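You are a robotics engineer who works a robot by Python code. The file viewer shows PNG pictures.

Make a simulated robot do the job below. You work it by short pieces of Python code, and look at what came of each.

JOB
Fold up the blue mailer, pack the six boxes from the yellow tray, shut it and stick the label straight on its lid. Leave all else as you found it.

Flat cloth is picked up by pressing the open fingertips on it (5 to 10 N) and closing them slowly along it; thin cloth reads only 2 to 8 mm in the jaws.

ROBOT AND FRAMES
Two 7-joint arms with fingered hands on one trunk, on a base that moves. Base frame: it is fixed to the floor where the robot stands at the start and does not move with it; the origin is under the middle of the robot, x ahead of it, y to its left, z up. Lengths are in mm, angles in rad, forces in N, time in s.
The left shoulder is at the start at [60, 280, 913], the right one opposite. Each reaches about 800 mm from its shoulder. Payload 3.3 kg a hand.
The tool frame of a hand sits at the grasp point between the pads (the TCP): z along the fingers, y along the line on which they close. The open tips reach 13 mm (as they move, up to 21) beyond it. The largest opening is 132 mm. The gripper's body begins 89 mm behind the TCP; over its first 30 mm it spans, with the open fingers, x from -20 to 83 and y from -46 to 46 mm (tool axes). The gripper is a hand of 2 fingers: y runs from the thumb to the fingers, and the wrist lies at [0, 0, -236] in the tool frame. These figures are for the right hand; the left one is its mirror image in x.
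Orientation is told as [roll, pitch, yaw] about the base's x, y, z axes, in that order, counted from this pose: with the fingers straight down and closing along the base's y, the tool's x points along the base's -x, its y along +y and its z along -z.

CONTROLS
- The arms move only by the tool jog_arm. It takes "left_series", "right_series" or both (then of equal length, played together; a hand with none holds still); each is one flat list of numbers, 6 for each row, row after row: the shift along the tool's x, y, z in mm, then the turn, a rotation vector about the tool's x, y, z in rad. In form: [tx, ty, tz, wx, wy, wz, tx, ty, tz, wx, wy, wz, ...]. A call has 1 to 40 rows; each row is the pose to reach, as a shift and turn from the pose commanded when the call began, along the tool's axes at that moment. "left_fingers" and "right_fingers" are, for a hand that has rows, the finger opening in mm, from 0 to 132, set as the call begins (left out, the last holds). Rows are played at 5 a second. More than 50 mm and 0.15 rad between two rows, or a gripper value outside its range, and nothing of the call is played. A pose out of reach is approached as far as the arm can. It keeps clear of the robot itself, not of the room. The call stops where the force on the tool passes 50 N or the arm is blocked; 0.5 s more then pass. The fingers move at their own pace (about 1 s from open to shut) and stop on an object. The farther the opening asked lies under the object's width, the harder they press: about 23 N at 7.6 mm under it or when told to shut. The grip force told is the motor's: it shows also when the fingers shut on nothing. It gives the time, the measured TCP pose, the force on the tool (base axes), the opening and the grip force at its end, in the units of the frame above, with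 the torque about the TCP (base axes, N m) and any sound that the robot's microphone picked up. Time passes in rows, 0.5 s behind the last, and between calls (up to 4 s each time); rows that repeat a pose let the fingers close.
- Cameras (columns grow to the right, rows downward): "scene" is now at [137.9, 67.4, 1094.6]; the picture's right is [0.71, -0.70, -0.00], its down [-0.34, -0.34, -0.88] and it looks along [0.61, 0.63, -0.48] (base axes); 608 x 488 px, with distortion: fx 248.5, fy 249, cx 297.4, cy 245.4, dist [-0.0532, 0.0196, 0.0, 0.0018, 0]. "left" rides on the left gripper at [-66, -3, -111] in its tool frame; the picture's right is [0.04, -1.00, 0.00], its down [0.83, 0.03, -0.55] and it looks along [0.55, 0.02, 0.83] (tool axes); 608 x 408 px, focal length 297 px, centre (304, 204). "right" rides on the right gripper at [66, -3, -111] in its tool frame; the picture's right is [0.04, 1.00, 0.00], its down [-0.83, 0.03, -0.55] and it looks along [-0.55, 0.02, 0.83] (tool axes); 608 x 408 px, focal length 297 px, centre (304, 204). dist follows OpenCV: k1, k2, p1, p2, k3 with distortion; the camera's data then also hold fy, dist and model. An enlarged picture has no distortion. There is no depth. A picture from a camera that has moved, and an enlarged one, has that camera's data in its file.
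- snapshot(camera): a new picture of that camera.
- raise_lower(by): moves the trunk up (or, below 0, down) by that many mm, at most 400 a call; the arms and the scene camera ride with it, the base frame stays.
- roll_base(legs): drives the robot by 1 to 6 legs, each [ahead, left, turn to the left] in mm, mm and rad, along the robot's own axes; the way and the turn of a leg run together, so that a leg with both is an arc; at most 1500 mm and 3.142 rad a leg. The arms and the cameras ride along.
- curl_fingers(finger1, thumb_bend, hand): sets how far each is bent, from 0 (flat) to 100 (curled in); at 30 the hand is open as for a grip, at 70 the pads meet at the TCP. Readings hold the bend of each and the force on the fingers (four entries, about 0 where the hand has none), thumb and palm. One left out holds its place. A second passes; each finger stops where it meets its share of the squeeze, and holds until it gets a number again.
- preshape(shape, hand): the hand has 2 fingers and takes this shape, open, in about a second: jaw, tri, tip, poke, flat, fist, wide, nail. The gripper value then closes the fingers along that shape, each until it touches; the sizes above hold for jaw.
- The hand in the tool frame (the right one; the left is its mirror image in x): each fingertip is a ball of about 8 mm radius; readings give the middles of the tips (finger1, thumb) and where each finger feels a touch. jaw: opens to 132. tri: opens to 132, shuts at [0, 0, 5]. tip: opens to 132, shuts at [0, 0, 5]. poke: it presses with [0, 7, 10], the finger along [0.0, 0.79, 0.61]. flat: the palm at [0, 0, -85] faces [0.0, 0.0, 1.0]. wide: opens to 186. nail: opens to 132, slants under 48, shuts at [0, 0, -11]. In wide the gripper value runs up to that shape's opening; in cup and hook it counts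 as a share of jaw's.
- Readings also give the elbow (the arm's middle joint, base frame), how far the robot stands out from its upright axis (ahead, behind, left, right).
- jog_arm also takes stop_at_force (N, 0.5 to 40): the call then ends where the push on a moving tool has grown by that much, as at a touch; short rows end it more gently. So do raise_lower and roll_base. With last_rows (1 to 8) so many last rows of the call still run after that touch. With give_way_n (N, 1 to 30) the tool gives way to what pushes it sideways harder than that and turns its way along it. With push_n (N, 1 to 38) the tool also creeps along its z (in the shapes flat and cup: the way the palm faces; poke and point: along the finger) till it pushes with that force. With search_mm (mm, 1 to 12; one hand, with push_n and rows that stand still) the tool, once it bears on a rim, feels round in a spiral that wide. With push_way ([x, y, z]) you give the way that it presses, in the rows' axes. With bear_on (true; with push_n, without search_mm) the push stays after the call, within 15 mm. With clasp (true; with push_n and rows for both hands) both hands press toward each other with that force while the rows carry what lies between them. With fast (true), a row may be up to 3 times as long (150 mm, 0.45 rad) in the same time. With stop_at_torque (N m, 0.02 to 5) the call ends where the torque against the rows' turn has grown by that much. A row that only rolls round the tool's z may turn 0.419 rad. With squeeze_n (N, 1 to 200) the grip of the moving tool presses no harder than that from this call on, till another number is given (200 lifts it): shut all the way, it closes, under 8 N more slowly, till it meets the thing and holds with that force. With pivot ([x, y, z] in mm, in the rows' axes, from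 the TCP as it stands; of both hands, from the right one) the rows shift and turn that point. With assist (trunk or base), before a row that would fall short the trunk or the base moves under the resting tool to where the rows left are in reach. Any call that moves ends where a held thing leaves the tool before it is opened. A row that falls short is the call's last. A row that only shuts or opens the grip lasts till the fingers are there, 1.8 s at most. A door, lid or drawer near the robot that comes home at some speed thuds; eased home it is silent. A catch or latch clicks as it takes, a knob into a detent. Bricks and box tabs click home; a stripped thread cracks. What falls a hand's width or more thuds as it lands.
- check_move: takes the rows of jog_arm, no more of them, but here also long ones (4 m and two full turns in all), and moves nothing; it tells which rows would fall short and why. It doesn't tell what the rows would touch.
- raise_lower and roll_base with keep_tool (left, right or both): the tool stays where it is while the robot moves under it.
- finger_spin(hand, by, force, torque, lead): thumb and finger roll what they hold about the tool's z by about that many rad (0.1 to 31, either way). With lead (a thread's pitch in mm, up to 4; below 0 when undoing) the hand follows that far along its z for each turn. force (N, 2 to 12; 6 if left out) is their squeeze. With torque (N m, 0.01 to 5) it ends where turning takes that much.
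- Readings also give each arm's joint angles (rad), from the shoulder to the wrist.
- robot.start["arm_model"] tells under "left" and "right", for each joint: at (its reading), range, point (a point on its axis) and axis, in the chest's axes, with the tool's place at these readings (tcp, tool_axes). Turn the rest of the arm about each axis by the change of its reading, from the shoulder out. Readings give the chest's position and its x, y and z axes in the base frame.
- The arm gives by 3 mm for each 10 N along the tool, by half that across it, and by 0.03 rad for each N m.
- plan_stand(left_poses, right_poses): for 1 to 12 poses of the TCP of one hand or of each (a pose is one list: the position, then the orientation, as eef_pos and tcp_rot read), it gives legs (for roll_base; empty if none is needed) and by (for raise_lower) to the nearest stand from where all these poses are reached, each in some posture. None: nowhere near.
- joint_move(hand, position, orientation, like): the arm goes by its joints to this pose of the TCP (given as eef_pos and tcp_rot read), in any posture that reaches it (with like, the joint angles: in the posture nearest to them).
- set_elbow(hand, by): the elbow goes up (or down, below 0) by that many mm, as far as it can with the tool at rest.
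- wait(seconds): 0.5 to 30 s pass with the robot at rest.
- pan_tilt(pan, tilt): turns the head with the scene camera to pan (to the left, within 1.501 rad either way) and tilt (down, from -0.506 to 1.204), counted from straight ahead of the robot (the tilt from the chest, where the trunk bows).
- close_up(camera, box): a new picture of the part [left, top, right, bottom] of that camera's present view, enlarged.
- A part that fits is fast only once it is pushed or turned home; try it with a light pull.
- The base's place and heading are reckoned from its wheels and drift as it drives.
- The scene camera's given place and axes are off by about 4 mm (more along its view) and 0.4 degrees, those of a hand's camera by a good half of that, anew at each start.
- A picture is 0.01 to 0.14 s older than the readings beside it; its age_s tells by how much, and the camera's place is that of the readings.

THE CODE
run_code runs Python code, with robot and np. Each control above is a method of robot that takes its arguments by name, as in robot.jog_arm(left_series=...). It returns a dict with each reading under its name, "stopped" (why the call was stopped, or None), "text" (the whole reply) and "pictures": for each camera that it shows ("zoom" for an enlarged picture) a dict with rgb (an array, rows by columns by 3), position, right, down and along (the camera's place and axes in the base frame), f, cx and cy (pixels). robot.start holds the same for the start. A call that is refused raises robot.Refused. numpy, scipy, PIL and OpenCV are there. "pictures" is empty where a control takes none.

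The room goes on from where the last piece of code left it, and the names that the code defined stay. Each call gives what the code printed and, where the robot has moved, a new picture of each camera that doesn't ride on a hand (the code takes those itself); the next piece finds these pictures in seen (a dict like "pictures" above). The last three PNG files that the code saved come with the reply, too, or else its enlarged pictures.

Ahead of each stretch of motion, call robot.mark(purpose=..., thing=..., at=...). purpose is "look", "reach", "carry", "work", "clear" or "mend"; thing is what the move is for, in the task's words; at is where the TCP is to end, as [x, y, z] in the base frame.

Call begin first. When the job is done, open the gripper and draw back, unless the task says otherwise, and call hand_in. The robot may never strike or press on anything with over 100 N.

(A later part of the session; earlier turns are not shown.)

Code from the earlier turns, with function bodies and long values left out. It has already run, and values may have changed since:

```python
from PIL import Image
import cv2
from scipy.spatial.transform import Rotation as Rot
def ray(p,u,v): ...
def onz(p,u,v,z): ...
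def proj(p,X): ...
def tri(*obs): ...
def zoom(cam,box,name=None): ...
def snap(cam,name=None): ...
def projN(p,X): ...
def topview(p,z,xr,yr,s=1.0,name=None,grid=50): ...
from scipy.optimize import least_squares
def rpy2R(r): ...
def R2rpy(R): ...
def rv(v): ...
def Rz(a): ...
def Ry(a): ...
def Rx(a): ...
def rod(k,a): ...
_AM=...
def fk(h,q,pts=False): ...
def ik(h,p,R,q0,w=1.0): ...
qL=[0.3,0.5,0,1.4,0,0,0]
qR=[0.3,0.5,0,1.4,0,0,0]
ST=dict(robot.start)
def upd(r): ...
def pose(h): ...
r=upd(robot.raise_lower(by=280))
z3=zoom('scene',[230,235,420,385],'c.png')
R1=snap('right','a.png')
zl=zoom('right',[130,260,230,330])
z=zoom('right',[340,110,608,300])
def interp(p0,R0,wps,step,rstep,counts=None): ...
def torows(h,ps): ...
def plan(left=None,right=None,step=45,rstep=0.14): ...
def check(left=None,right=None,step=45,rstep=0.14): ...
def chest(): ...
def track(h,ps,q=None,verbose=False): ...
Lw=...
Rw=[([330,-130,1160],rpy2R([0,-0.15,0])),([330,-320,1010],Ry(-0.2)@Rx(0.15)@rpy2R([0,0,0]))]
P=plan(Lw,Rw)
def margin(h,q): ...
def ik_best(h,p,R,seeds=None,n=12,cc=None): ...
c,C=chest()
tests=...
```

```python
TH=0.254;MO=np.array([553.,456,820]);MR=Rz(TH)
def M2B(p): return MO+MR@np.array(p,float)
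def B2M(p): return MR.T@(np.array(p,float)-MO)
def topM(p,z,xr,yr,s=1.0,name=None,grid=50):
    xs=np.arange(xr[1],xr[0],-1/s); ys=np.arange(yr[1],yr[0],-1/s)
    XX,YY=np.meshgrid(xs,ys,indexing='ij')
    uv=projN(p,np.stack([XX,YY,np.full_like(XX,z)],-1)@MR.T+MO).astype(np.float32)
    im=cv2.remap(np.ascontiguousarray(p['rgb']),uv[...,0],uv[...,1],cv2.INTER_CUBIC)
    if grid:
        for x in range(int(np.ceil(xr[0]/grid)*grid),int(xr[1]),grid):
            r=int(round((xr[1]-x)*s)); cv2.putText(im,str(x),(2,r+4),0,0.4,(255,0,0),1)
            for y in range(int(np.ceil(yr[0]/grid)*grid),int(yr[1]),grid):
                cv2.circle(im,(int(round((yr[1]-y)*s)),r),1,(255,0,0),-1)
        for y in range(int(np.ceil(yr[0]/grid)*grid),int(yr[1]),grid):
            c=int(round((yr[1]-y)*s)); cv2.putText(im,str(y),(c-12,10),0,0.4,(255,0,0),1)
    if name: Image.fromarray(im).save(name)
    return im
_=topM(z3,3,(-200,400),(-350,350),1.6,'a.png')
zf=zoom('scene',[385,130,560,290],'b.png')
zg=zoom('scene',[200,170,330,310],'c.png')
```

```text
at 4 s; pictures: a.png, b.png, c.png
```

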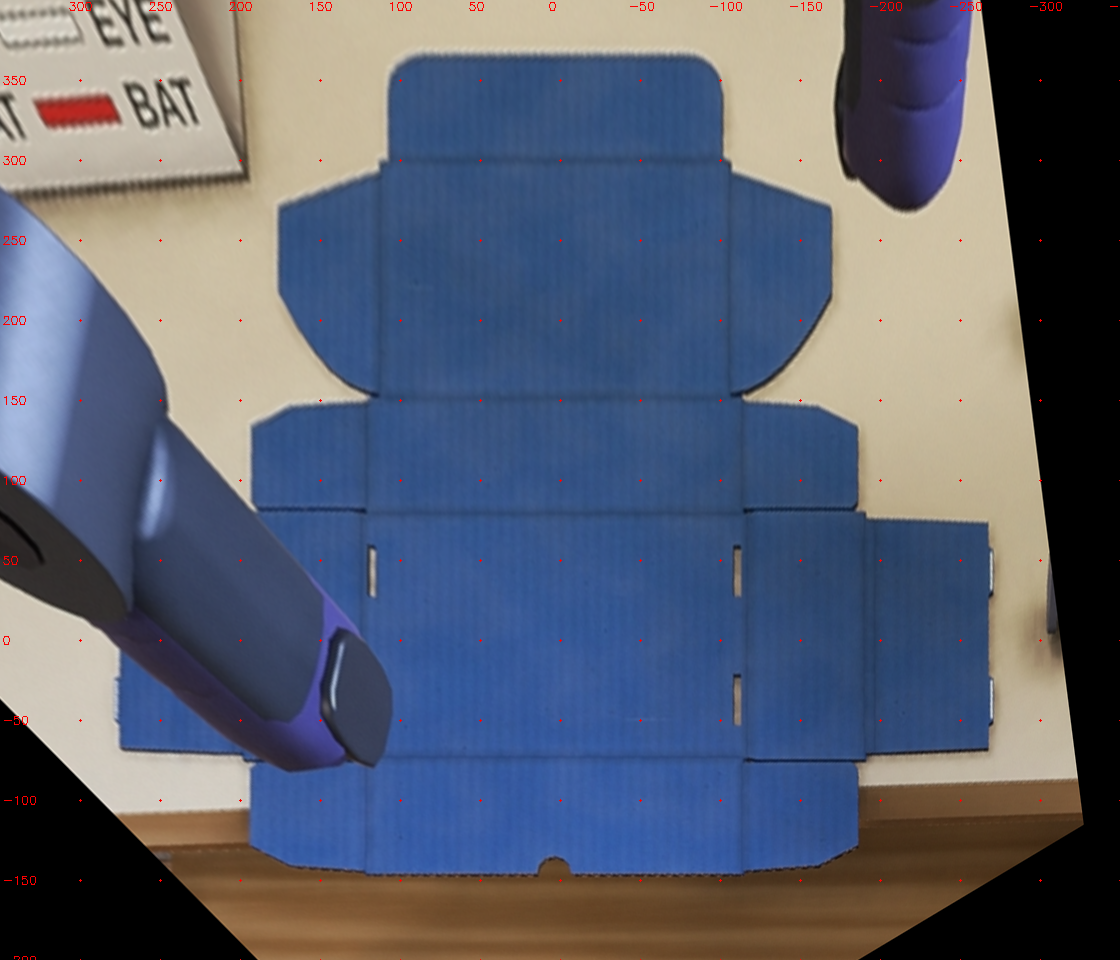

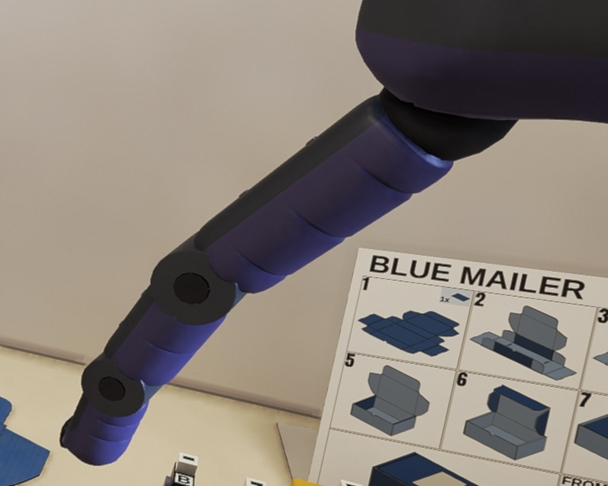

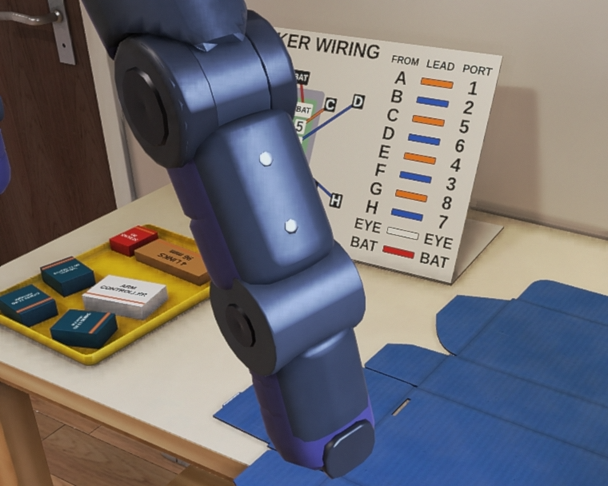

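```python
def ontool(p,u,v,h,x0=0,ps=None):
    t,R=pose(h) if ps is None else ps
    o,d=ray(p,u,v);o=R.T@(o-t);d=R.T@d
    return o+d*(x0-o[0])/d[0]
for nm,uv,x0 in [('tip',(100,437),0),('dip',(112,387),11),('pip',(192,288),13),('base',(430,130),0),('nail',(65,448),0),('tipend',(98,465),0)]:
    print(nm,ontool(zf,*uv,'right',x0))
MO=M2B([3,3.5,0]);print(MO)
def ori(z,y):
    z=np.array(z,float);z/=np.linalg.norm(z);y=np.array(y,float);y=y-z*(y@z);y/=np.linalg.norm(y)
    return np.stack([np.cross(y,z),y,z],1)
def dirv(az,tilt): # azimuth of pointing (deg, from +X to +Y), tilt from straight down (deg)
    a,t=np.radians([az,tilt]);return np.array([np.sin(t)*np.cos(a),np.sin(t)*np.sin(a),-np.cos(t)])
def hor(az): a=np.radians(az);return np.array([np.cos(a),np.sin(a),0])
c,C=chest()
for D in (410,450):
  print('D',D)
  tests=[('left','front0',[D-183,123,770],ori(dirv(-45,35),hor(-45))),('left','front1',[D-100,130,865],ori(dirv(-45,15),hor(-45))),
  ('left','dustnail',[D+200,165,825],ori(dirv(-20,30),hor(-20))),('left','dustnail2',[D+230,175,825],ori(dirv(-20,35),hor(-90))),
  ('left','sidenail',[D,270,825],ori(dirv(0,0),hor(-90))),('left','sidenail2',[D-70,240,825],ori(dirv(0,10),hor(0))),
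  ('left','ear',[D+90,175,860],ori(dirv(-70,45),hor(20))),('left','ear2',[D+20,105,860],ori(dirv(-70,40),hor(20))),
  ('right','hold',[D+10,-30,825],ori(dirv(40,30),hor(130))),('right','hold2',[D,-30,825],ori(dirv(70,40),hor(-20))),('right','hold3',[D,-30,825],ori(dirv(0,30),hor(90)))]
  for h,nm,p,R in tests:
    print(h,nm,[ (q.round(2),round(margin(h,q),2)) for q in ik_best(h,p,R,seeds=[[1,.4,-1.3,1.6,-.8,-.5,1],[1,.4,-1.3,1.6,-.8,-.5,-1]])[:1]])
```

```text
tip [ 0.    75.228  2.783]
dip [ 11.     71.624 -20.753]
pip [ 13.     60.018 -51.849]
base [  0.     33.981 -85.501]
nail [ 0.    83.753 11.198]
tipend [ 0.   74.07 11.9 ]
[555.024 460.142 820.   ]
D 410
left front0 [(array([ 0.03,  0.8 , -1.05,  2.38, -0.17, -1.08,  0.69]), np.float64(0.14))]
left front1 [(array([ 1.78,  0.38, -1.98,  2.27, -1.07, -0.3 ,  2.6 ]), np.float64(0.24))]
left dustnail [(array([ 1.21,  0.26, -1.15,  0.88, -0.96, -0.51,  1.46]), np.float64(0.51))]
left dustnail2 [(array([ 1.18,  0.25, -1.1 ,  0.78, -0.82, -0.47,  0.01]), np.float64(0.65))]
left sidenail [(array([ 1.72,  0.53, -2.08,  1.62, -1.12,  0.09,  1.07]), np.float64(0.34))]
left sidenail2 []
left ear [(array([ 1.1 ,  0.72, -1.16,  1.35, -0.96,  0.15,  2.4 ]), np.float64(0.5))]
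left ear2 [(array([ 1.05,  0.69, -1.15,  1.76, -1.01, -0.17,  2.73]), np.float64(0.28))]
right hold [(array([ 1.38,  0.27, -1.72,  1.76, -0.97, -0.59,  0.61]), np.float64(0.49))]
right hold2 [(array([ 0.87,  0.45, -1.05,  1.69, -1.03, -0.41,  2.67]), np.float64(0.33))]
right hold3 [(array([ 0.56,  0.04, -1.11,  1.76,  0.19, -1.73, -0.65]), np.float64(0.27))]
D 450
left front0 [(array([ 0.23,  0.77, -1.  ,  2.3 , -0.61, -1.02,  1.11]), np.float64(0.22))]
left front1 [(array([ 1.75,  0.42, -1.93,  2.11, -1.07, -0.23,  2.42]), np.float64(0.4))]
left dustnail [(array([ 1.06,  0.01, -0.32,  0.54, -0.58, -0.93,  0.46]), np.float64(0.41))]
left dustnail2 [(array([ 1.41, -0.05, -2.47,  0.31, -0.35,  0.43,  0.98]), np.float64(0.1))]
left sidenail [(array([ 1.7 ,  0.44, -2.08,  1.36, -1.13,  0.18,  0.94]), np.float64(0.34))]
left sidenail2 [(array([ 1.66,  0.59, -1.97,  1.96, -1.17, -0.26,  2.91]), np.float64(0.09))]
left ear [(array([ 1.21,  0.59, -1.24,  1.05, -0.98,  0.27,  2.3 ]), np.float64(0.49))]
left ear2 [(array([ 1.1 ,  0.6 , -1.16,  1.54, -1.02, -0.1 ,  2.62]), np.float64(0.38))]
right hold [(array([ 1.35,  0.26, -1.64,  1.58, -0.95, -0.51,  0.43]), np.float64(0.51))]
right hold2 [(array([ 0.93,  0.39, -1.04,  1.48, -1.04, -0.34,  2.56]), np.float64(0.43))]
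right hold3 [(array([ 0.58, -0.03, -0.99,  1.61,  0.16, -1.65, -0.74]), np.float64(0.36))]
at 4 s; pictures: none, as the robot has not moved
```

```python
D=430
seed=[[1,.4,-1.3,1.6,-.8,-.5,1]]
pR=np.array([420,-220,970.]);RR=ori(dirv(85,35),hor(-5))
pL=np.array([260,210,900.]);RL=ori(dirv(-45,35),hor(-45))
qR=ik_best('right',pR,RR,seeds=seed)[0];qL=ik_best('left',pL,RL,seeds=seed)[0]
print(qR,qL)
robot.mark(purpose='reach',thing='blue mailer',at=pR.tolist())
r=upd(robot.joint_move(hand='right',position=pR.tolist(),orientation=R2rpy(RR).tolist(),like=qR.tolist()))
print(r['stopped'],r['right_eef_pos'],r['right_joint angles'],r['time_s'])
robot.mark(purpose='reach',thing='blue mailer front wall',at=pL.tolist())
r=upd(robot.joint_move(hand='left',position=pL.tolist(),orientation=R2rpy(RL).tolist(),like=qL.tolist()))
print(r['text'])
```

```text
Traceback (most recent call last):
  File "code15", line 5, in <module>
    qR=ik_best('right',pR,RR,seeds=seed)[0];qL=ik_best('left',pL,RL,seeds=seed)[0]
                                               ~~~~~~~~~~~~~~~~~~~~~~~~~~~~~~~~^^^
IndexError: list index out of range
at 4 s; pictures: none, as the robot has not moved
```

```python
print(qR)
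for p,R in [([300,180,880],ori(dirv(-45,30),hor(-45))),([290,170,870],ori(dirv(-45,25),hor(-45))),([320,200,880],ori(dirv(-45,30),hor(-45))),([247,113,770],ori(dirv(-45,35),hor(-45))),([247,113,790],ori(dirv(-45,30),hor(-45))),([320,110,865],ori(dirv(-45,20),hor(-45)))]:
    print(p,[(q.round(2),round(margin('left',q),2)) for q in ik_best('left',p,R,n=10)[:3]])
```

```text
[ 1.744  0.93  -1.673  1.724 -1.061  0.455  2.591]
[300, 180, 880] []
[290, 170, 870] []
[320, 200, 880] [(array([ 1.52,  1.  , -1.76,  2.48, -0.98, -0.52,  2.08]), np.float64(0.04)), (array([-1.07,  2.39,  0.56,  2.47, -0.39, -0.54,  2.04]), np.float64(0.04))]
[247, 113, 770] [(array([ 0.1 ,  0.73, -0.97,  2.33, -0.47, -1.09,  0.92]), np.float64(0.18))]
[247, 113, 790] [(array([-0.28,  0.19, -0.76,  2.39,  0.83, -1.49, -0.88]), np.float64(0.12)), (array([ 1.12,  0.57, -1.85,  2.39, -0.99, -1.08,  2.24]), np.float64(0.12))]
[320, 110, 865] [(array([ 1.73,  0.38, -1.95,  2.27, -1.06, -0.41,  2.59]), np.float64(0.24))]
at 4 s; pictures: none, as the robot has not moved
```

```python
seeds=[[1,.4,-1.3,1.6,-.8,-.5,1],[.3,.6,-.9,2,-.4,-1,.8]]
for dz,D in ((70,430),(100,420)):
  cc=(np.array([3,1.6,1195.4+dz]),np.eye(3));print(dz,D)
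  tests=[('left','ready',[D-170,210,880],ori(dirv(-45,32),hor(-45))),('left','pre',[D-215,113,800],ori(dirv(-45,35),hor(-45))),('left','front0',[D-183,113,770],ori(dirv(-45,35),hor(-45))),('left','front1',[D-100,120,865],ori(dirv(-45,15),hor(-45))),
  ('left','dustnail',[D+180,160,825],ori(dirv(-20,35),hor(-20))),
  ('left','sidenail',[D,270,825],ori(dirv(0,0),hor(-90))),('left','side2',[D,130,900],ori(dirv(0,0),hor(-90))),
  ('left','ear',[D+90,175,860],ori(dirv(-70,45),hor(20))),('left','ear2',[D+20,105,860],ori(dirv(-70,40),hor(20))),('left','lidtop',[D+60,60,1100],ori(dirv(-60,80),hor(30))),
  ('right','ready',[D,-220,970],ori(dirv(85,35),hor(-5))),('right','hold2',[D+15,-15,825],ori(dirv(85,35),hor(-5))),('right','hold3',[D,-30,825],ori(dirv(0,30),hor(90)))]
  for h,nm,p,R in tests:
    print(h,nm,[ (q.round(2),round(margin(h,q),2)) for q in ik_best(h,p,R,seeds=seeds,cc=cc)[:1]])
```

```text
70 430
left ready [(array([ 0.61,  1.16, -1.27,  2.47, -0.71, -0.78,  1.48]), np.float64(0.05))]
left pre [(array([-0.04,  0.74, -1.18,  2.23,  0.13, -0.98,  0.42]), np.float64(0.29))]
left front0 [(array([ 0.02,  0.69, -1.09,  2.06, -0.07, -0.88,  0.56]), np.float64(0.46))]
left front1 [(array([ 1.45,  0.39, -1.9 ,  2.  , -1.07, -0.44,  2.31]), np.float64(0.39))]
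left dustnail [(array([ 0.95,  0.2 , -0.99,  0.77, -0.62, -0.53,  1.08]), np.float64(0.6))]
left sidenail [(array([ 1.44,  0.45, -1.97,  1.27, -1.1 ,  0.02,  0.85]), np.float64(0.36))]
left side2 [(array([ 1.67,  0.08, -2.07,  1.29, -1.12,  0.23,  1.24]), np.float64(0.35))]
left ear [(array([ 1.02,  0.52, -1.16,  0.91, -0.93,  0.24,  2.12]), np.float64(0.54))]
left ear2 [(array([ 0.84,  0.55, -1.03,  1.43, -0.97, -0.19,  2.39]), np.float64(0.5))]
left lidtop [(array([ 0.57,  0.48, -0.39,  1.84, -0.87, -0.15,  2.47]), np.float64(0.53))]
right ready [(array([ 1.49,  0.87, -1.61,  1.58, -1.02,  0.37,  2.44]), np.float64(0.44))]
right hold2 [(array([ 1.02,  0.18, -1.27,  0.96, -0.99, -0.06,  2.18]), np.float64(0.48))]
right hold3 [(array([ 0.58,  0.03, -1.03,  1.45, -0.55, -1.44,  0.01]), np.float64(0.43))]
100 420
left ready [(array([ 0.24,  1.12, -1.01,  2.39, -0.58, -0.8 ,  1.2 ]), np.float64(0.12))]
left pre [(array([-0.07,  0.72, -1.22,  2.12,  0.23, -0.87,  0.35]), np.float64(0.39))]
left front0 [(array([-0.01,  0.66, -1.13,  1.95,  0.04, -0.78,  0.47]), np.float64(0.56))]
left front1 [(array([ 1.32,  0.4 , -1.86,  1.96, -1.07, -0.53,  2.23]), np.float64(0.4))]
left dustnail [(array([ 0.9 ,  0.18, -1.01,  0.72, -0.54, -0.49,  1.04]), np.float64(0.58))]
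left sidenail [(array([ 1.34,  0.45, -1.91,  1.23, -1.09, -0.05,  0.81]), np.float64(0.38))]
left side2 [(array([ 1.59,  0.09, -2.05,  1.29, -1.12,  0.15,  1.23]), np.float64(0.35))]
left ear [(array([ 0.95,  0.49, -1.14,  0.85, -0.91,  0.24,  2.04]), np.float64(0.56))]
left ear2 [(array([ 0.74,  0.52, -0.97,  1.39, -0.94, -0.22,  2.28]), np.float64(0.52))]
left lidtop [(array([ 0.47,  0.47, -0.38,  1.83, -0.83, -0.13,  2.38]), np.float64(0.62))]
right ready [(array([ 1.38,  0.88, -1.56,  1.59, -1.  ,  0.31,  2.39]), np.float64(0.47))]
right hold2 [(array([ 0.94,  0.16, -1.22,  0.9 , -0.96, -0.09,  2.08]), np.float64(0.51))]
right hold3 [(array([ 0.63,  0.05, -1.19,  1.38, -0.57, -1.34,  0.17]), np.float64(0.46))]
at 4 s; pictures: none, as the robot has not moved
```

```python
D=425
robot.mark(purpose='reach',thing='blue mailer',at=[420,-220,970])
r=upd(robot.raise_lower(by=90))
print(r['chest position'],r['chest axes'])
pR=np.array([420,-220,970.]);RR=ori(dirv(85,35),hor(-5))
pL=np.array([250,200,850.]);RL=ori(dirv(-45,35),hor(-45))
qR=ik_best('right',pR,RR,seeds=seeds)[0];qL=ik_best('left',pL,RL,seeds=seeds)[0]
print(qR,qL)
r=upd(robot.joint_move(hand='right',position=pR.tolist(),orientation=R2rpy(RR).tolist(),like=qR.tolist()))
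print(r['stopped'],r['right_eef_pos'],r['right_joint angles'],r['time_s'])
robot.mark(purpose='reach',thing='blue mailer front wall',at=pL.tolist())
r=upd(robot.joint_move(hand='left',position=pL.tolist(),orientation=R2rpy(RL).tolist(),like=qL.tolist()))
print(r['text'])
```

```text
[3.1, 2.3, 1284.4] [[0.9999, 0.0, -0.0105], [0.0, 1.0, -0.0017], [0.0105, 0.0017, 0.9999]]
[ 1.423  0.891 -1.571  1.604 -1.006  0.323  2.417] [ 0.068  1.073 -0.957  2.318 -0.35  -0.764  0.933]
None [420.0, -220.8, 970.9] [1.419, 0.902, -1.559, 1.632, -1.009, 0.311, 2.428] 11.3
time_s: 15.3
left_eef_pos: [251.1, 200.5, 851.0]
left_tcp_rot: [0.614, 0.0, -2.351]
left_force: [0.9, 0.2, 0.1]
left_moment: [0.0, -0.01, 0.01]
left_gripper_width: 132.0
left_grip_force: 0.0
left_shape: jaw
left_bend: [30.0, 30.0]
left_finger forces: [0.1, 0.0, 0.0, 0.0, 0.0, 0.0]
left_fingertips: [[0.4, 74.1, 5.3], [0.0, -74.1, 5.5]]
left_joint angles: [0.012, 1.068, -0.915, 2.327, -0.33, -0.768, 0.895]
left_elbow: [40.6, 525.8, 1125.2]
right_eef_pos: [419.9, -220.3, 971.0]
right_tcp_rot: [0.0, 0.613, -1.657]
right_force: [-0.3, 0.7, -0.4]
right_moment: [0.04, 0.01, -0.01]
right_gripper_width: 131.9
right_grip_force: 0.1
right_shape: jaw
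right_bend: [30.0, 30.0]
right_finger forces: [0.0, 0.0, 0.1, 0.1, 0.0, 0.1]
right_fingertips: [[-0.2, 74.1, 4.6], [0.7, -74.5, 5.3]]
right_joint angles: [1.417, 0.902, -1.559, 1.63, -1.009, 0.311, 2.428]
right_elbow: [222.5, -490.2, 1253.7]
trunk travel left (down, up): [-567.0, 194.0]
robot x, y, heading: [1.4, 4.4, -0.0]
stands out: [504.0, 280.0, 594.0, 555.0]
chest position: [4.8, -0.5, 1283.9]
chest axes: [[0.9999, 0.0, -0.0109], [0.0, 1.0, 0.0], [0.0109, 0.0, 0.9999]]
head pan, tilt: [0.794, 0.499]
at 15 s; pictures: scene
```

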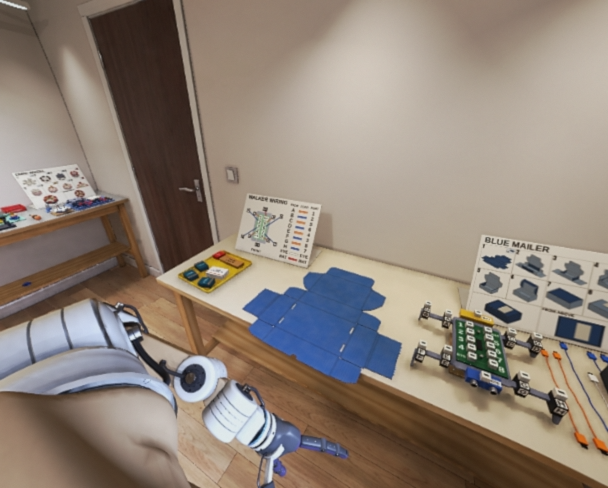

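```python
S2=seen['scene']
T2=zoom('scene',[168,235,268,305]);C2=zoom('scene',[500,290,608,370],'c.png');B2=zoom('scene',[235,255,415,395])
def drive_to(x,y,th,**kw):
    x0,y0,t0=ST['robot x, y, heading'];dt=th-t0
    d=Rz(-t0-dt/2)@np.array([x-x0,y-y0,0]);d/=np.sinc(dt/2/np.pi)
    return upd(robot.roll_base(legs=[[float(d[0]),float(d[1]),float(dt)]],**kw))
tgt=M2B([-D,0,0])
robot.mark(purpose='reach',thing='blue mailer',at=M2B([-175,200,30]).tolist())
r=drive_to(tgt[0],tgt[1],TH);print(tgt,r['stopped'],r['robot x, y, heading'])
r=upd(robot.pan_tilt(pan=0.0,tilt=1.0));print(r['text'])
```

```text
[143.66  353.349 820.   ] None [144.6, 346.0, 0.258]
time_s: 19.3
left_eef_pos: [332.7, 602.9, 850.0]
left_tcp_rot: [0.611, 0.003, -2.094]
left_force: [-0.2, -0.1, -0.2]
left_moment: [0.02, -0.01, -0.07]
left_gripper_width: 132.0
left_grip_force: 0.1
left_shape: jaw
left_bend: [30.0, 30.0]
left_finger forces: [0.0, 0.0, 0.1, 0.0, 0.0, 0.0]
left_fingertips: [[0.4, 74.1, 5.3], [0.0, -74.1, 5.5]]
left_joint angles: [0.01, 1.068, -0.916, 2.33, -0.328, -0.771, 0.894]
left_elbow: [47.3, 860.1, 1128.2]
right_eef_pos: [603.1, 241.4, 969.8]
right_tcp_rot: [0.0, 0.615, -1.397]
right_force: [0.8, 0.3, 0.3]
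right_moment: [0.0, -0.03, 0.01]
right_gripper_width: 131.9
right_grip_force: 0.0
right_shape: jaw
right_bend: [30.0, 30.0]
right_finger forces: [0.0, 0.1, 0.0, 0.0, 0.0, 0.1]
right_fingertips: [[-0.2, 74.1, 4.6], [0.7, -74.5, 5.3]]
right_joint angles: [1.417, 0.904, -1.559, 1.634, -1.007, 0.311, 2.426]
right_elbow: [480.2, -72.9, 1252.8]
trunk travel left (down, up): [-567.0, 194.0]
robot x, y, heading: [144.4, 345.5, 0.258]
stands out: [503.0, 284.0, 594.0, 556.0]
chest position: [146.0, 348.5, 1284.9]
chest axes: [[0.9667, 0.2555, -0.0109], [-0.2555, 0.9668, 0.0], [0.0105, 0.0028, 0.9999]]
head pan, tilt: [0.002, 1.0]
at 19 s; pictures: scene, c.png
```

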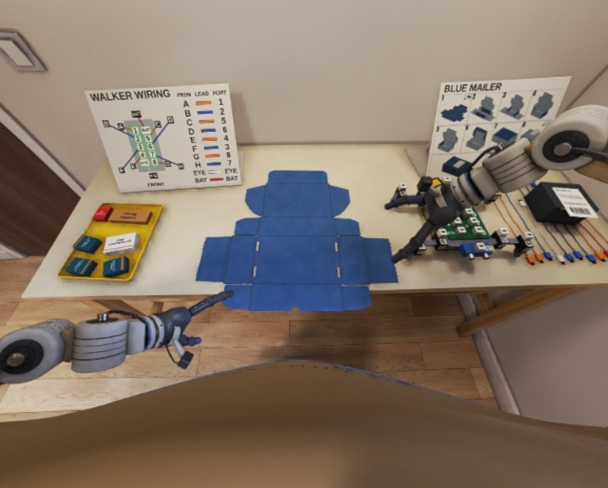

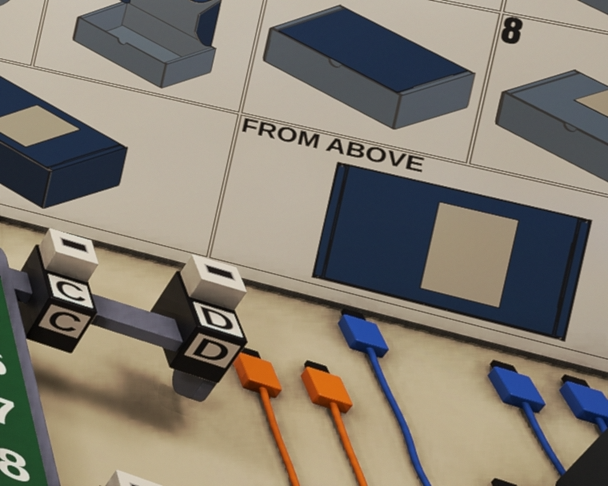

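```python
S3=seen['scene']
B3=zoom('scene',[190,160,410,325]);T3=zoom('scene',[50,195,180,295]);D3=zoom('scene',[515,170,608,245])
_=topM(B3,3,(-200,400),(-350,350),1.6,'a.png')
Rc=snap('right','b.png');Lc=snap('left','c.png')
```

```text
at 19 s; pictures: a.png, b.png, c.png
```

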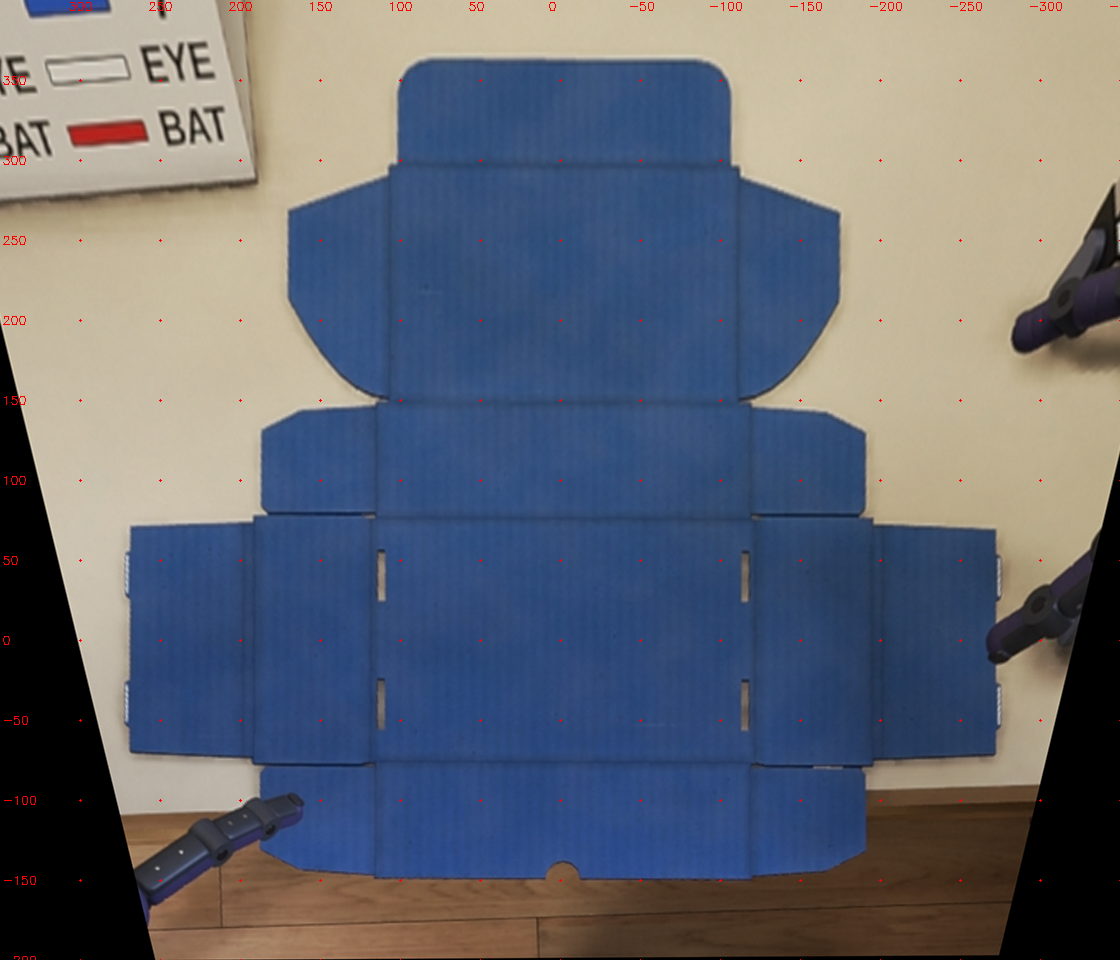

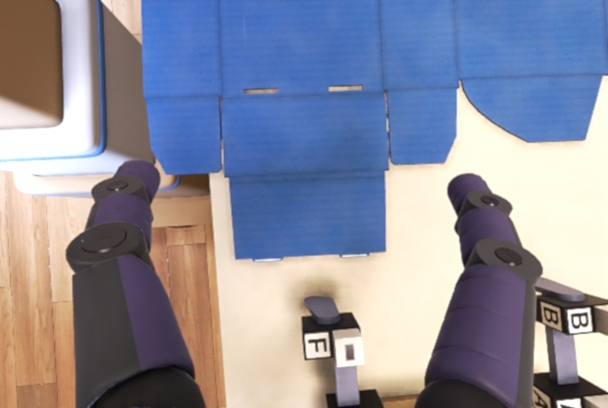

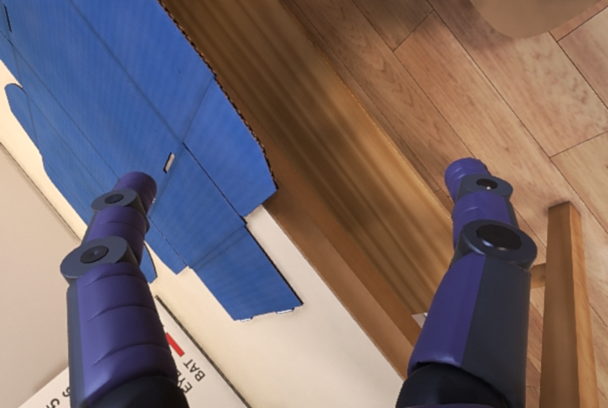

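```python
def tp(p,z,xr,yr,s,c,r): # pixel of topM image -> base point
    return M2B([xr[1]-r/s,yr[1]-c/s,z])
def triM(*obs):
    X,e=tri(*obs);return B2M(X).round(1),e
def viaTop(p,c,r,z=3,xr=(-200,400),yr=(-350,350),s=1.6):
    u,v=proj(p,tp(p,z,xr,yr,s,c,r));return (p,u,v)
print(triM(viaTop(B3,745,576),(Rc,346,89)),triM(viaTop(B3,745,705),(Rc,262,91)),triM(viaTop(B3,996,530),(Rc,386,251)),triM(viaTop(B3,996,755),(Rc,234,259)))
print(triM(viaTop(B3,381,705),(Lc,169,162)),triM(viaTop(B3,131,752),(Lc,303,303)),triM(viaTop(B3,131,527),(Lc,234,320)))
Image.fromarray(T3['rgb']).save('a.png');Image.fromarray(D3['rgb']).save('b.png')
zoom('left',[180,200,340,340],'c.png');
```

```text
(array([  41. , -117.2,   -1.3]), [1.7, 1.7]) (array([ -39.8, -116.8,   -0.2]), [1.0, 1.0]) (array([  69.2, -273.7,    1.5]), [0.8, 0.8]) (array([ -72.4, -273.2,    3.4]), [1.0, 1.0])
(array([-42.4, 110. ,   4. ]), [1.9, 1.9]) (array([-68.8, 267. ,   0. ]), [2.3, 2.3]) (array([ 70.5, 266.2,   2.6]), [2.0, 2.0])
at 19 s; pictures: a.png, b.png, c.png
```

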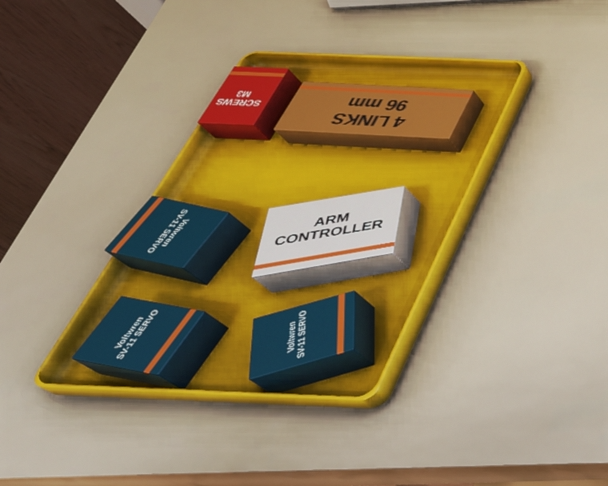

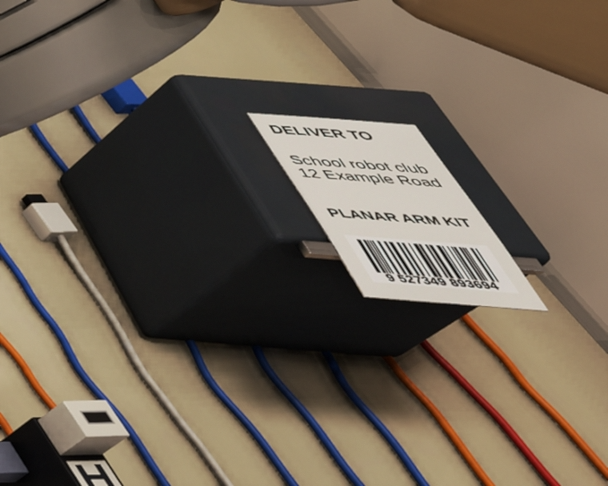

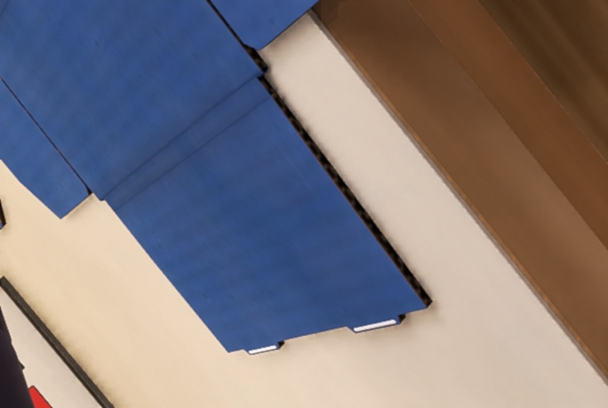

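```python
MO=M2B([0,-2,0])
def W(p,R): return (M2B(p),MR@R)
def Wt(tip,R,tt): return W(np.array(tip,float)-R@np.array(tt,float),R)
def poseM(h):
    p,R=pose(h);return B2M(p),MR.T@R
def tipsM(h):
    p,R=poseM(h);return [(p+R@np.array(t)).round(1) for t in ST[h+'_fingertips']]
def rep(hs=('left','right')):
    print('t',ST['time_s'],'stopped:',ST.get('stopped'))
    for h in hs:
        p,R=poseM(h)
        print(h,'M',p.round(1),'z',R[:,2].round(2),'y',R[:,1].round(2),'F',(MR.T@np.array(ST[h+'_force'])).round(1),'w',ST[h+'_gripper_width'],'g',ST[h+'_grip_force'],'tips',tipsM(h),'ff',ST[h+'_finger forces'],'q',np.round(ST[h+'_joint angles'],2))
def extra(r):
    keys=('time_s','left_','right_','trunk','robot x','stands','chest','head')
    for l in r['text'].split('\n'):
        if not l.startswith(keys) or 'touch' in l or 'mean' in l: print('   |',l)
def go(left=None,right=None,step=45,rstep=0.14,lf=None,rf=None,quiet=False,**kw):
    P=plan(left,right,step,rstep);n=len(next(iter(P.values())))
    k=int(np.ceil(n/40));m=int(np.ceil(n/k))
    for i in range(0,n,m):
        a={h+'_series':torows(h,P[h][i:i+m]) for h in P}
        if lf is not None and 'left' in P: a['left_fingers']=lf
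        if rf is not None and 'right' in P: a['right_fingers']=rf
        r=upd(robot.jog_arm(**a,**kw));extra(r)
        if r['stopped']: break
    if not quiet: rep(tuple(P))
    return r
FT=[0,74,5]
for az,tilt in ((-35,48),(-45,55),(-25,42),(-35,55)):
    R=ori(dirv(az,tilt),hor(az));Re=ori(dirv(az,25),hor(az))
    print(az,tilt)
    check([Wt([-175,160,30],R,FT),Wt([-165,90,-22],R,FT),Wt([-128,90,-22],R,FT),Wt([-128,90,25],R,FT),Wt([-85,90,58],Re,FT),Wt([-55,90,55],Re,FT)])
```

```text
-35 48
check 12 rows: every row is in reach
left fingertips at the last pose, as now bent (base frame): [[479.0, 532.0, 875.0], [353.0, 578.0, 813.0]]
-45 55
check 13 rows: every row is in reach
left fingertips at the last pose, as now bent (base frame): [[479.0, 532.0, 875.0], [363.0, 599.0, 812.0]]
-25 42
check 12 rows: every row is in reach
left fingertips at the last pose, as now bent (base frame): [[479.0, 532.0, 875.0], [347.0, 556.0, 813.0]]
-35 55
check 13 rows: every row is in reach
left fingertips at the last pose, as now bent (base frame): [[479.0, 532.0, 875.0], [353.0, 578.0, 813.0]]
at 19 s; pictures: scene
```

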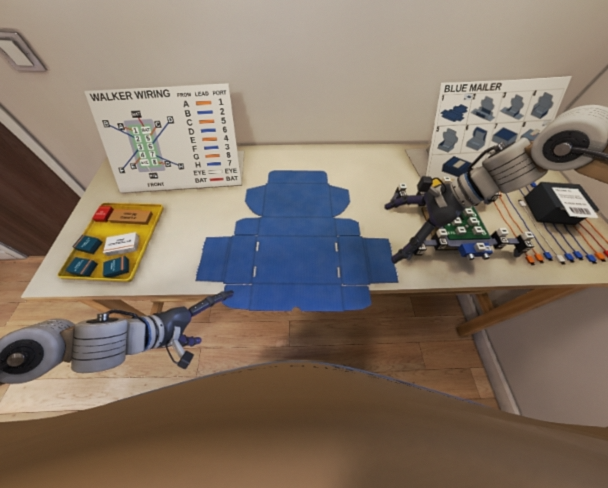

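```python
RH=ori(dirv(85,35),hor(-5))
RF=ori(dirv(-35,52),hor(-35))
robot.mark(purpose='reach',thing='blue mailer: base (right hand) and front wall (left hand)',at=M2B([15,-15,15]).tolist())
go(left=[Wt([-185,165,35],RF,FT),Wt([-170,105,-25],RF,FT),Wt([-128,85,-34],RF,FT)],
   right=[W([8,-120,105],RH),W([15,-35,48],RH),W([15,-15,24],RH)],rf=40,step=40)
def press(h,n,way=(0,0,-1),rows=3,**kw):
    p,R=pose(h)
    r=upd(robot.jog_arm(**{h+'_series':[0]*6*rows},push_n=n,push_way=[float(x) for x in R.T@MR@np.array(way,float)],**kw));extra(r);rep((h,));return r
robot.mark(purpose='work',thing='hold the blue mailer base down',at=M2B([15,-15,15]).tolist())
press('right',14,rows=5,bear_on=True)
zoom('scene',[190,160,410,340],'a.png');snap('left','b.png');
```

```text
| left joints allow a turn about the tool's z of: [4.014, -3.316]
   | right joints allow a turn about the tool's z of: [1.745, -6.109]
t 21.3 stopped: None
left M [-170.4  111.9  -88.6] z [ 0.64 -0.46 -0.61] y [ 0.5  -0.35  0.79] F [-0.6  0.7  1.1] w 132.0 g 0.2 tips [array([-129.5,   83.7,  -33.4]), array([-204.1,  135.5, -150.5])] ff [0.0, 0.0, 0.0, 0.1, 0.0, 0.0] q [-0.24  0.51 -0.98  1.64  0.32 -0.22  0.26]
right M [ 14.2 -15.9  23.4] z [ 0.05  0.57 -0.82] y [ 1.   -0.09  0.  ] F [-0.6  0.4  0.2] w 38.4 g 0.0 tips [array([ 33.5, -16.3,  20.6]), array([-14.5, -11.3,  20.1])] ff [0.0, 0.0, 0.0, 0.1, 0.1, 0.0] q [ 1.17  0.23 -1.63  1.1  -0.76  0.09  2.45]
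   | left_mean force: [0.02, 0.1, 0.05]
   | right_mean force: [-0.51, -1.44, 10.71]
   | right_touch: [[-4.9, 27.2, 13.5], [-5.0, -33.5, 13.6]]
   | right joints allow a turn about the tool's z of: [1.745, -6.109]
t 22.7 stopped: None
right M [ 15.1 -16.3  17. ] z [ 0.05  0.58 -0.82] y [ 1.   -0.09 -0.  ] F [-2.3 -2.3 14.2] w 40.8 g 0.2 tips [array([ 41.8, -16.4,  12.9]), array([-13.3, -10.7,  13.6])] ff [5.3, 0.0, 0.0, 0.0, 8.7, 0.1] q [ 1.15  0.21 -1.64  1.04 -0.75  0.12  2.43]
at 23 s; pictures: scene, a.png, b.png
```

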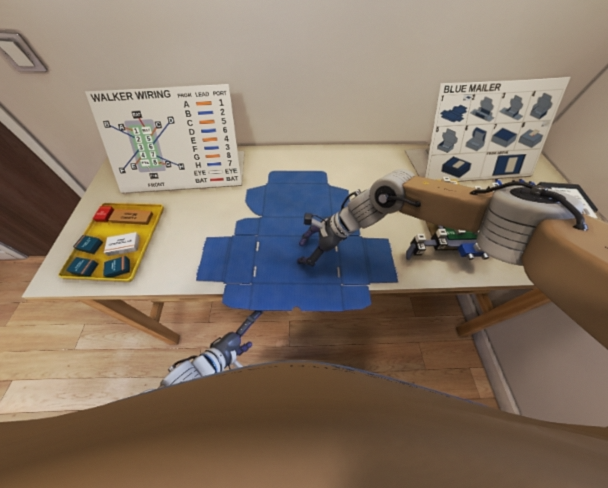

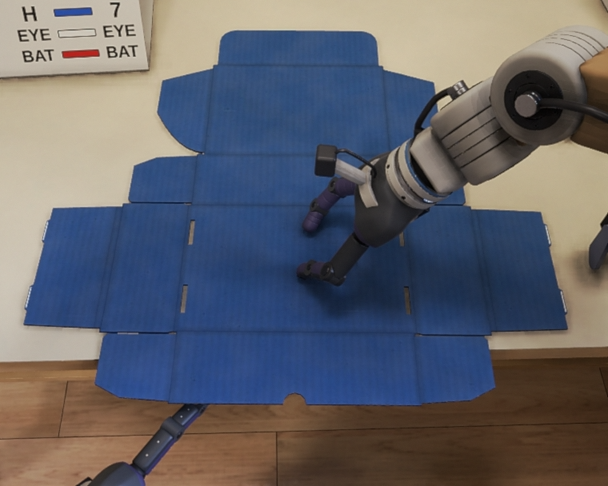

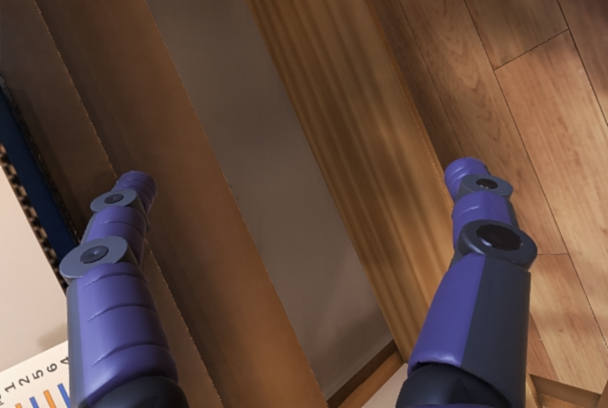

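```python
def fw(phi,r=56,Y=85,off=10.5):
    a=np.radians(phi);return np.array([-76,Y,4])+r*np.array([-np.cos(a),0,np.sin(a)])+off*np.array([-np.sin(a),0,-np.cos(a)])
def RFt(t): return ori(dirv(-35,t),hor(-35))
robot.mark(purpose='work',thing='fold the front wall up',at=M2B(fw(112)-RFt(38)@FT).tolist())
go(left=[Wt([-128,85,-10],RFt(52),FT),Wt(fw(25),RFt(51),FT),Wt(fw(45),RFt(48),FT),Wt(fw(62),RFt(46),FT),Wt(fw(78),RFt(43),FT),Wt(fw(92),RFt(41),FT),Wt(fw(103),RFt(39),FT),Wt(fw(112),RFt(38),FT)],step=14)
rep(('right',))
Z=zoom('scene',[190,160,410,340],'a.png');snap('left','b.png');snap('right','c.png');
```

```text
| left_touch: [[5.1, 86.0, 8.4], -]
   | right_touch: [[-5.0, 28.9, 13.5], [-5.6, -30.5, 14.1]]
   | left joints allow a turn about the tool's z of: [4.712, -2.967]
t 26.0 stopped: None
left M [-115.2  121.1   19. ] z [ 0.51 -0.35 -0.79] y [ 0.64 -0.46  0.62] F [-4.   0.3 -2.1] w 131.5 g 0.1 tips [array([-62.3,  84.1,  65.6]), array([-160.5,  154.2,  -31.4])] ff [4.8, 0.0, 0.0, 0.0, 0.0, 0.0] q [ 0.03  0.62 -0.84  2.13 -0.26 -1.01  0.71]
t 26.0 stopped: None
right M [ 17.  -14.5  17.8] z [ 0.06  0.58 -0.82] y [ 1.   -0.09  0.01] F [ 4.5  0.5 13.2] w 41.3 g 0.0 tips [array([ 45.2, -14.8,  13.9]), array([-10.5, -10.2,  15. ])] ff [6.4, 0.0, 0.0, 0.0, 6.7, 0.0] q [ 1.15  0.21 -1.63  1.05 -0.74  0.11  2.43]
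at 26 s; pictures: scene, a.png, b.png, c.png
```

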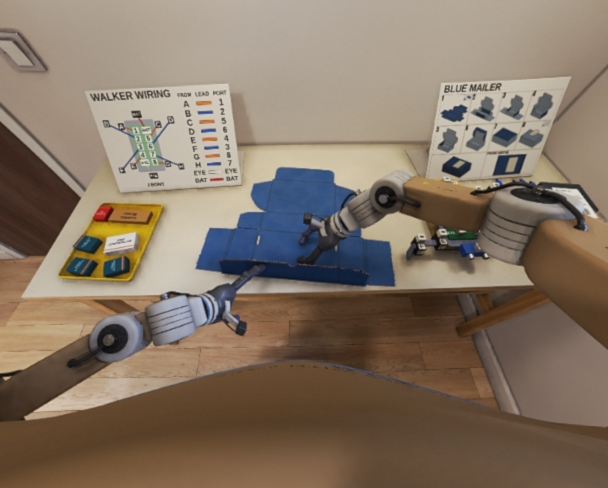

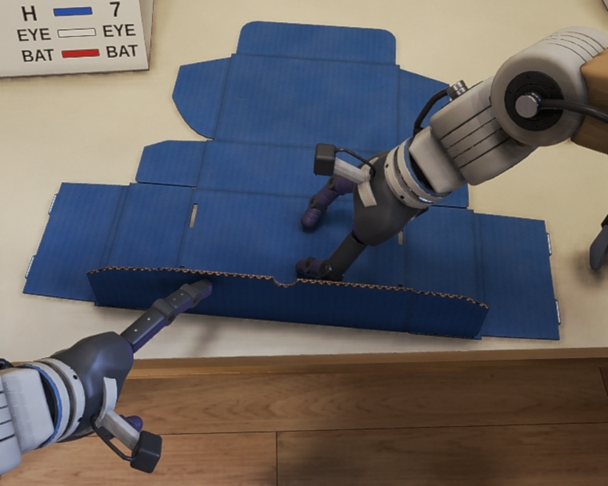

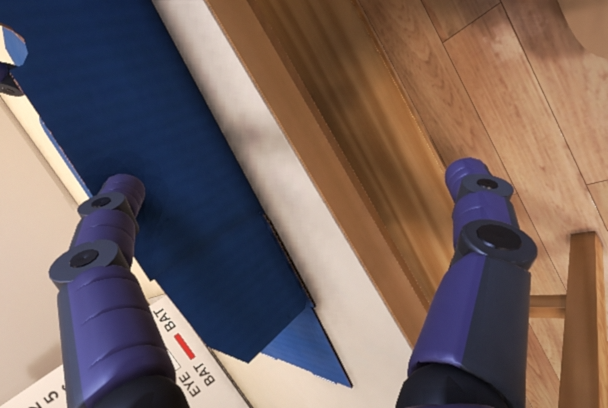

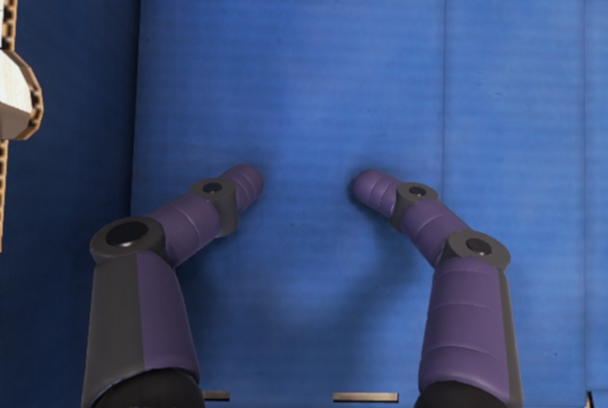

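```python
ZH=3.0   # height of the mid-plane of the flat blank in M
def rot_about(p,ax,deg):
    R=rod(np.array(ax,float),np.radians(deg));T=np.eye(4);T[:3,:3]=R;T[:3,3]=np.array(p)-R@np.array(p);return T
def mir(P,s): return [(x,s*y) for x,y in P]
PAN={'base':(None,None,None,[(-76.5,-121),(-76.5,121),(76.5,121),(76.5,-121)]),
'front':('base',(-76.5,0,0),(0,1,0),[(-76.5,-117.5),(-149,-117.5),(-149,117.5),(-76.5,117.5)]),
'back':('base',(76.5,0,0),(0,-1,0),[(76.5,-117.5),(148,-117.5),(148,117.5),(76.5,117.5)]),
'lid':('back',(148,0,0),(0,-1,0),[(148,-109.4),(296,-109.4),(296,109.4),(148,109.4)]),
'tuck':('lid',(296,0,0),(0,-1,0),[(296,-104),(342,-104),(356,-98),(362.5,-83),(362.5,83),(356,98),(342,104),(296,104)])}
for s,n in ((1,'L'),(-1,'R')):
    PAN['fe'+n]=('front',(0,s*117.5,0),(s,0,0),mir([(-79,117.5),(-79,188.8),(-132,188.8),(-143,164),(-147,117.5)],s))
    PAN['be'+n]=('back',(0,s*117.5,0),(s,0,0),mir([(79,117.5),(79,188.8),(131,188.8),(143,164),(146,117.5)],s))
    PAN['out'+n]=('base',(0,s*121,0),(s,0,0),mir([(-78,121),(-78,193.4),(78,193.4),(78,121)],s))
    PAN['top'+n]=('out'+n,(0,s*193.4,0),(s,0,0),mir([(-74,193.4),(-74,200.3),(74,200.3),(74,193.4)],s))
    PAN['in'+n]=('top'+n,(0,s*200.3,0),(s,0,0),mir([(-74,200.3),(-70,270.3),(-55,270.3),(-54,273.5),(-26,273.5),(-25,270.3),(25,270.3),(26,273.5),(54,273.5),(55,270.3),(70,270.3),(74,200.3)],s))
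    PAN['wing'+n]=('lid',(0,s*109.4,0),(s,0,0),mir([(151,109.4),(153,122),(163,139),(185,157),(213,172.5),(267,172.5),(289,109.4)],s))
BX=dict(x=0.,y=0.,th=0.,z=0.,**{k:0. for k in PAN if k!='base'})
def panT(B):
    T0=np.eye(4);T0[:3,:3]=Rz(np.radians(B['th']))@Rx(np.radians(B.get('rx',0)))@Ry(np.radians(B.get('ry',0)));T0[:3,3]=[B['x'],B['y'],ZH+B['z']];Ts={'base':T0}
    for k,(par,p,ax,_) in PAN.items():
        if par: Ts[k]=Ts[par]@rot_about(p,ax,B[k])
    return Ts
def pp(B,k,x,y,z=0): return (panT(B)[k]@np.array([x,y,z,1.]))[:3]
def overlay(p,B=None,name='o.png',sc=2,only=None,zoff=1.5):
    B=BX if B is None else B
    im=cv2.resize(np.ascontiguousarray(p['rgb']),None,fx=sc,fy=sc,interpolation=cv2.INTER_CUBIC);Ts=panT(B)
    polys=[(k,v[3]) for k,v in PAN.items()]+[('base',[(a*24,b*111),(a*56,b*111),(a*56,b*116),(a*24,b*116)]) for a in(1,-1) for b in (1,-1)]
    for k,P in polys:
        if only and k not in only: continue
        Q=np.array([[x,y,zoff,1] for x,y in P+P[:1]])@Ts[k].T
        Q=np.concatenate([np.linspace(Q[i,:3],Q[i+1,:3],8) for i in range(len(P))])@MR.T+MO
        ok=(Q-p['position'])@p['along']>15
        uv=((projN(p,Q)+.5)*sc-.5)
        for i in range(len(uv)-1):
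            if ok[i] and ok[i+1] and np.abs(uv[i:i+2]).max()<5000: cv2.line(im,tuple((uv[i]*8).astype(int).tolist()),tuple((uv[i+1]*8).astype(int).tolist()),(255,255,0),1,cv2.LINE_AA,3)
    Image.fromarray(im).save(name)
def fit(obs,keys,B=None,apply=True):
    B=dict(BX if B is None else B)
    def f(v):
        B.update(zip(keys,v));out=[]
        for p,k,xyz,uv in obs:
            X=M2B(pp(B,k,*xyz));d=(X-p['position'])@p['along']
            out+=list((proj(p,X)-np.array(uv))*d/p['f'])
        return np.array(out)
    s=least_squares(f,[B.get(k,0.) for k in keys]);B.update(zip(keys,s.x))
    print({k:round(float(B[k]),1) for k in keys},'res mm',s.fun.round(1))
    if apply: BX.update(B)
    return B
BX['front']=105
fit([(Z,'inL',(-70,270.3,1.5),(23,293)),(Z,'inL',(70,270.3,1.5),(61,183)),(Z,'inR',(-70,-270.3,1.5),(559,340)),(Z,'inR',(70,-270.3,1.5),(543,220)),(Z,'wingL',(267,172.5,1.5),(178,66)),(Z,'beL',(79,188.8,1.5),(136,181)),
(Z,'feL',(-132,188.8,0),(87,273)),(Z,'feR',(-132,-188.8,0),(488,307))],['x','y','th','front'])
overlay(Z)
```

```text
{'x': 10.8, 'y': 4.2, 'th': -5.1, 'front': 97.8} res mm [-1.3 -0.5 -0.  -0.3  0.8 -1.1  1.8  0.2  1.4 -0.2 -2.9  0.9 -0.8 -0.2  1.  -0.2]
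at 26 s; pictures: o.png
```

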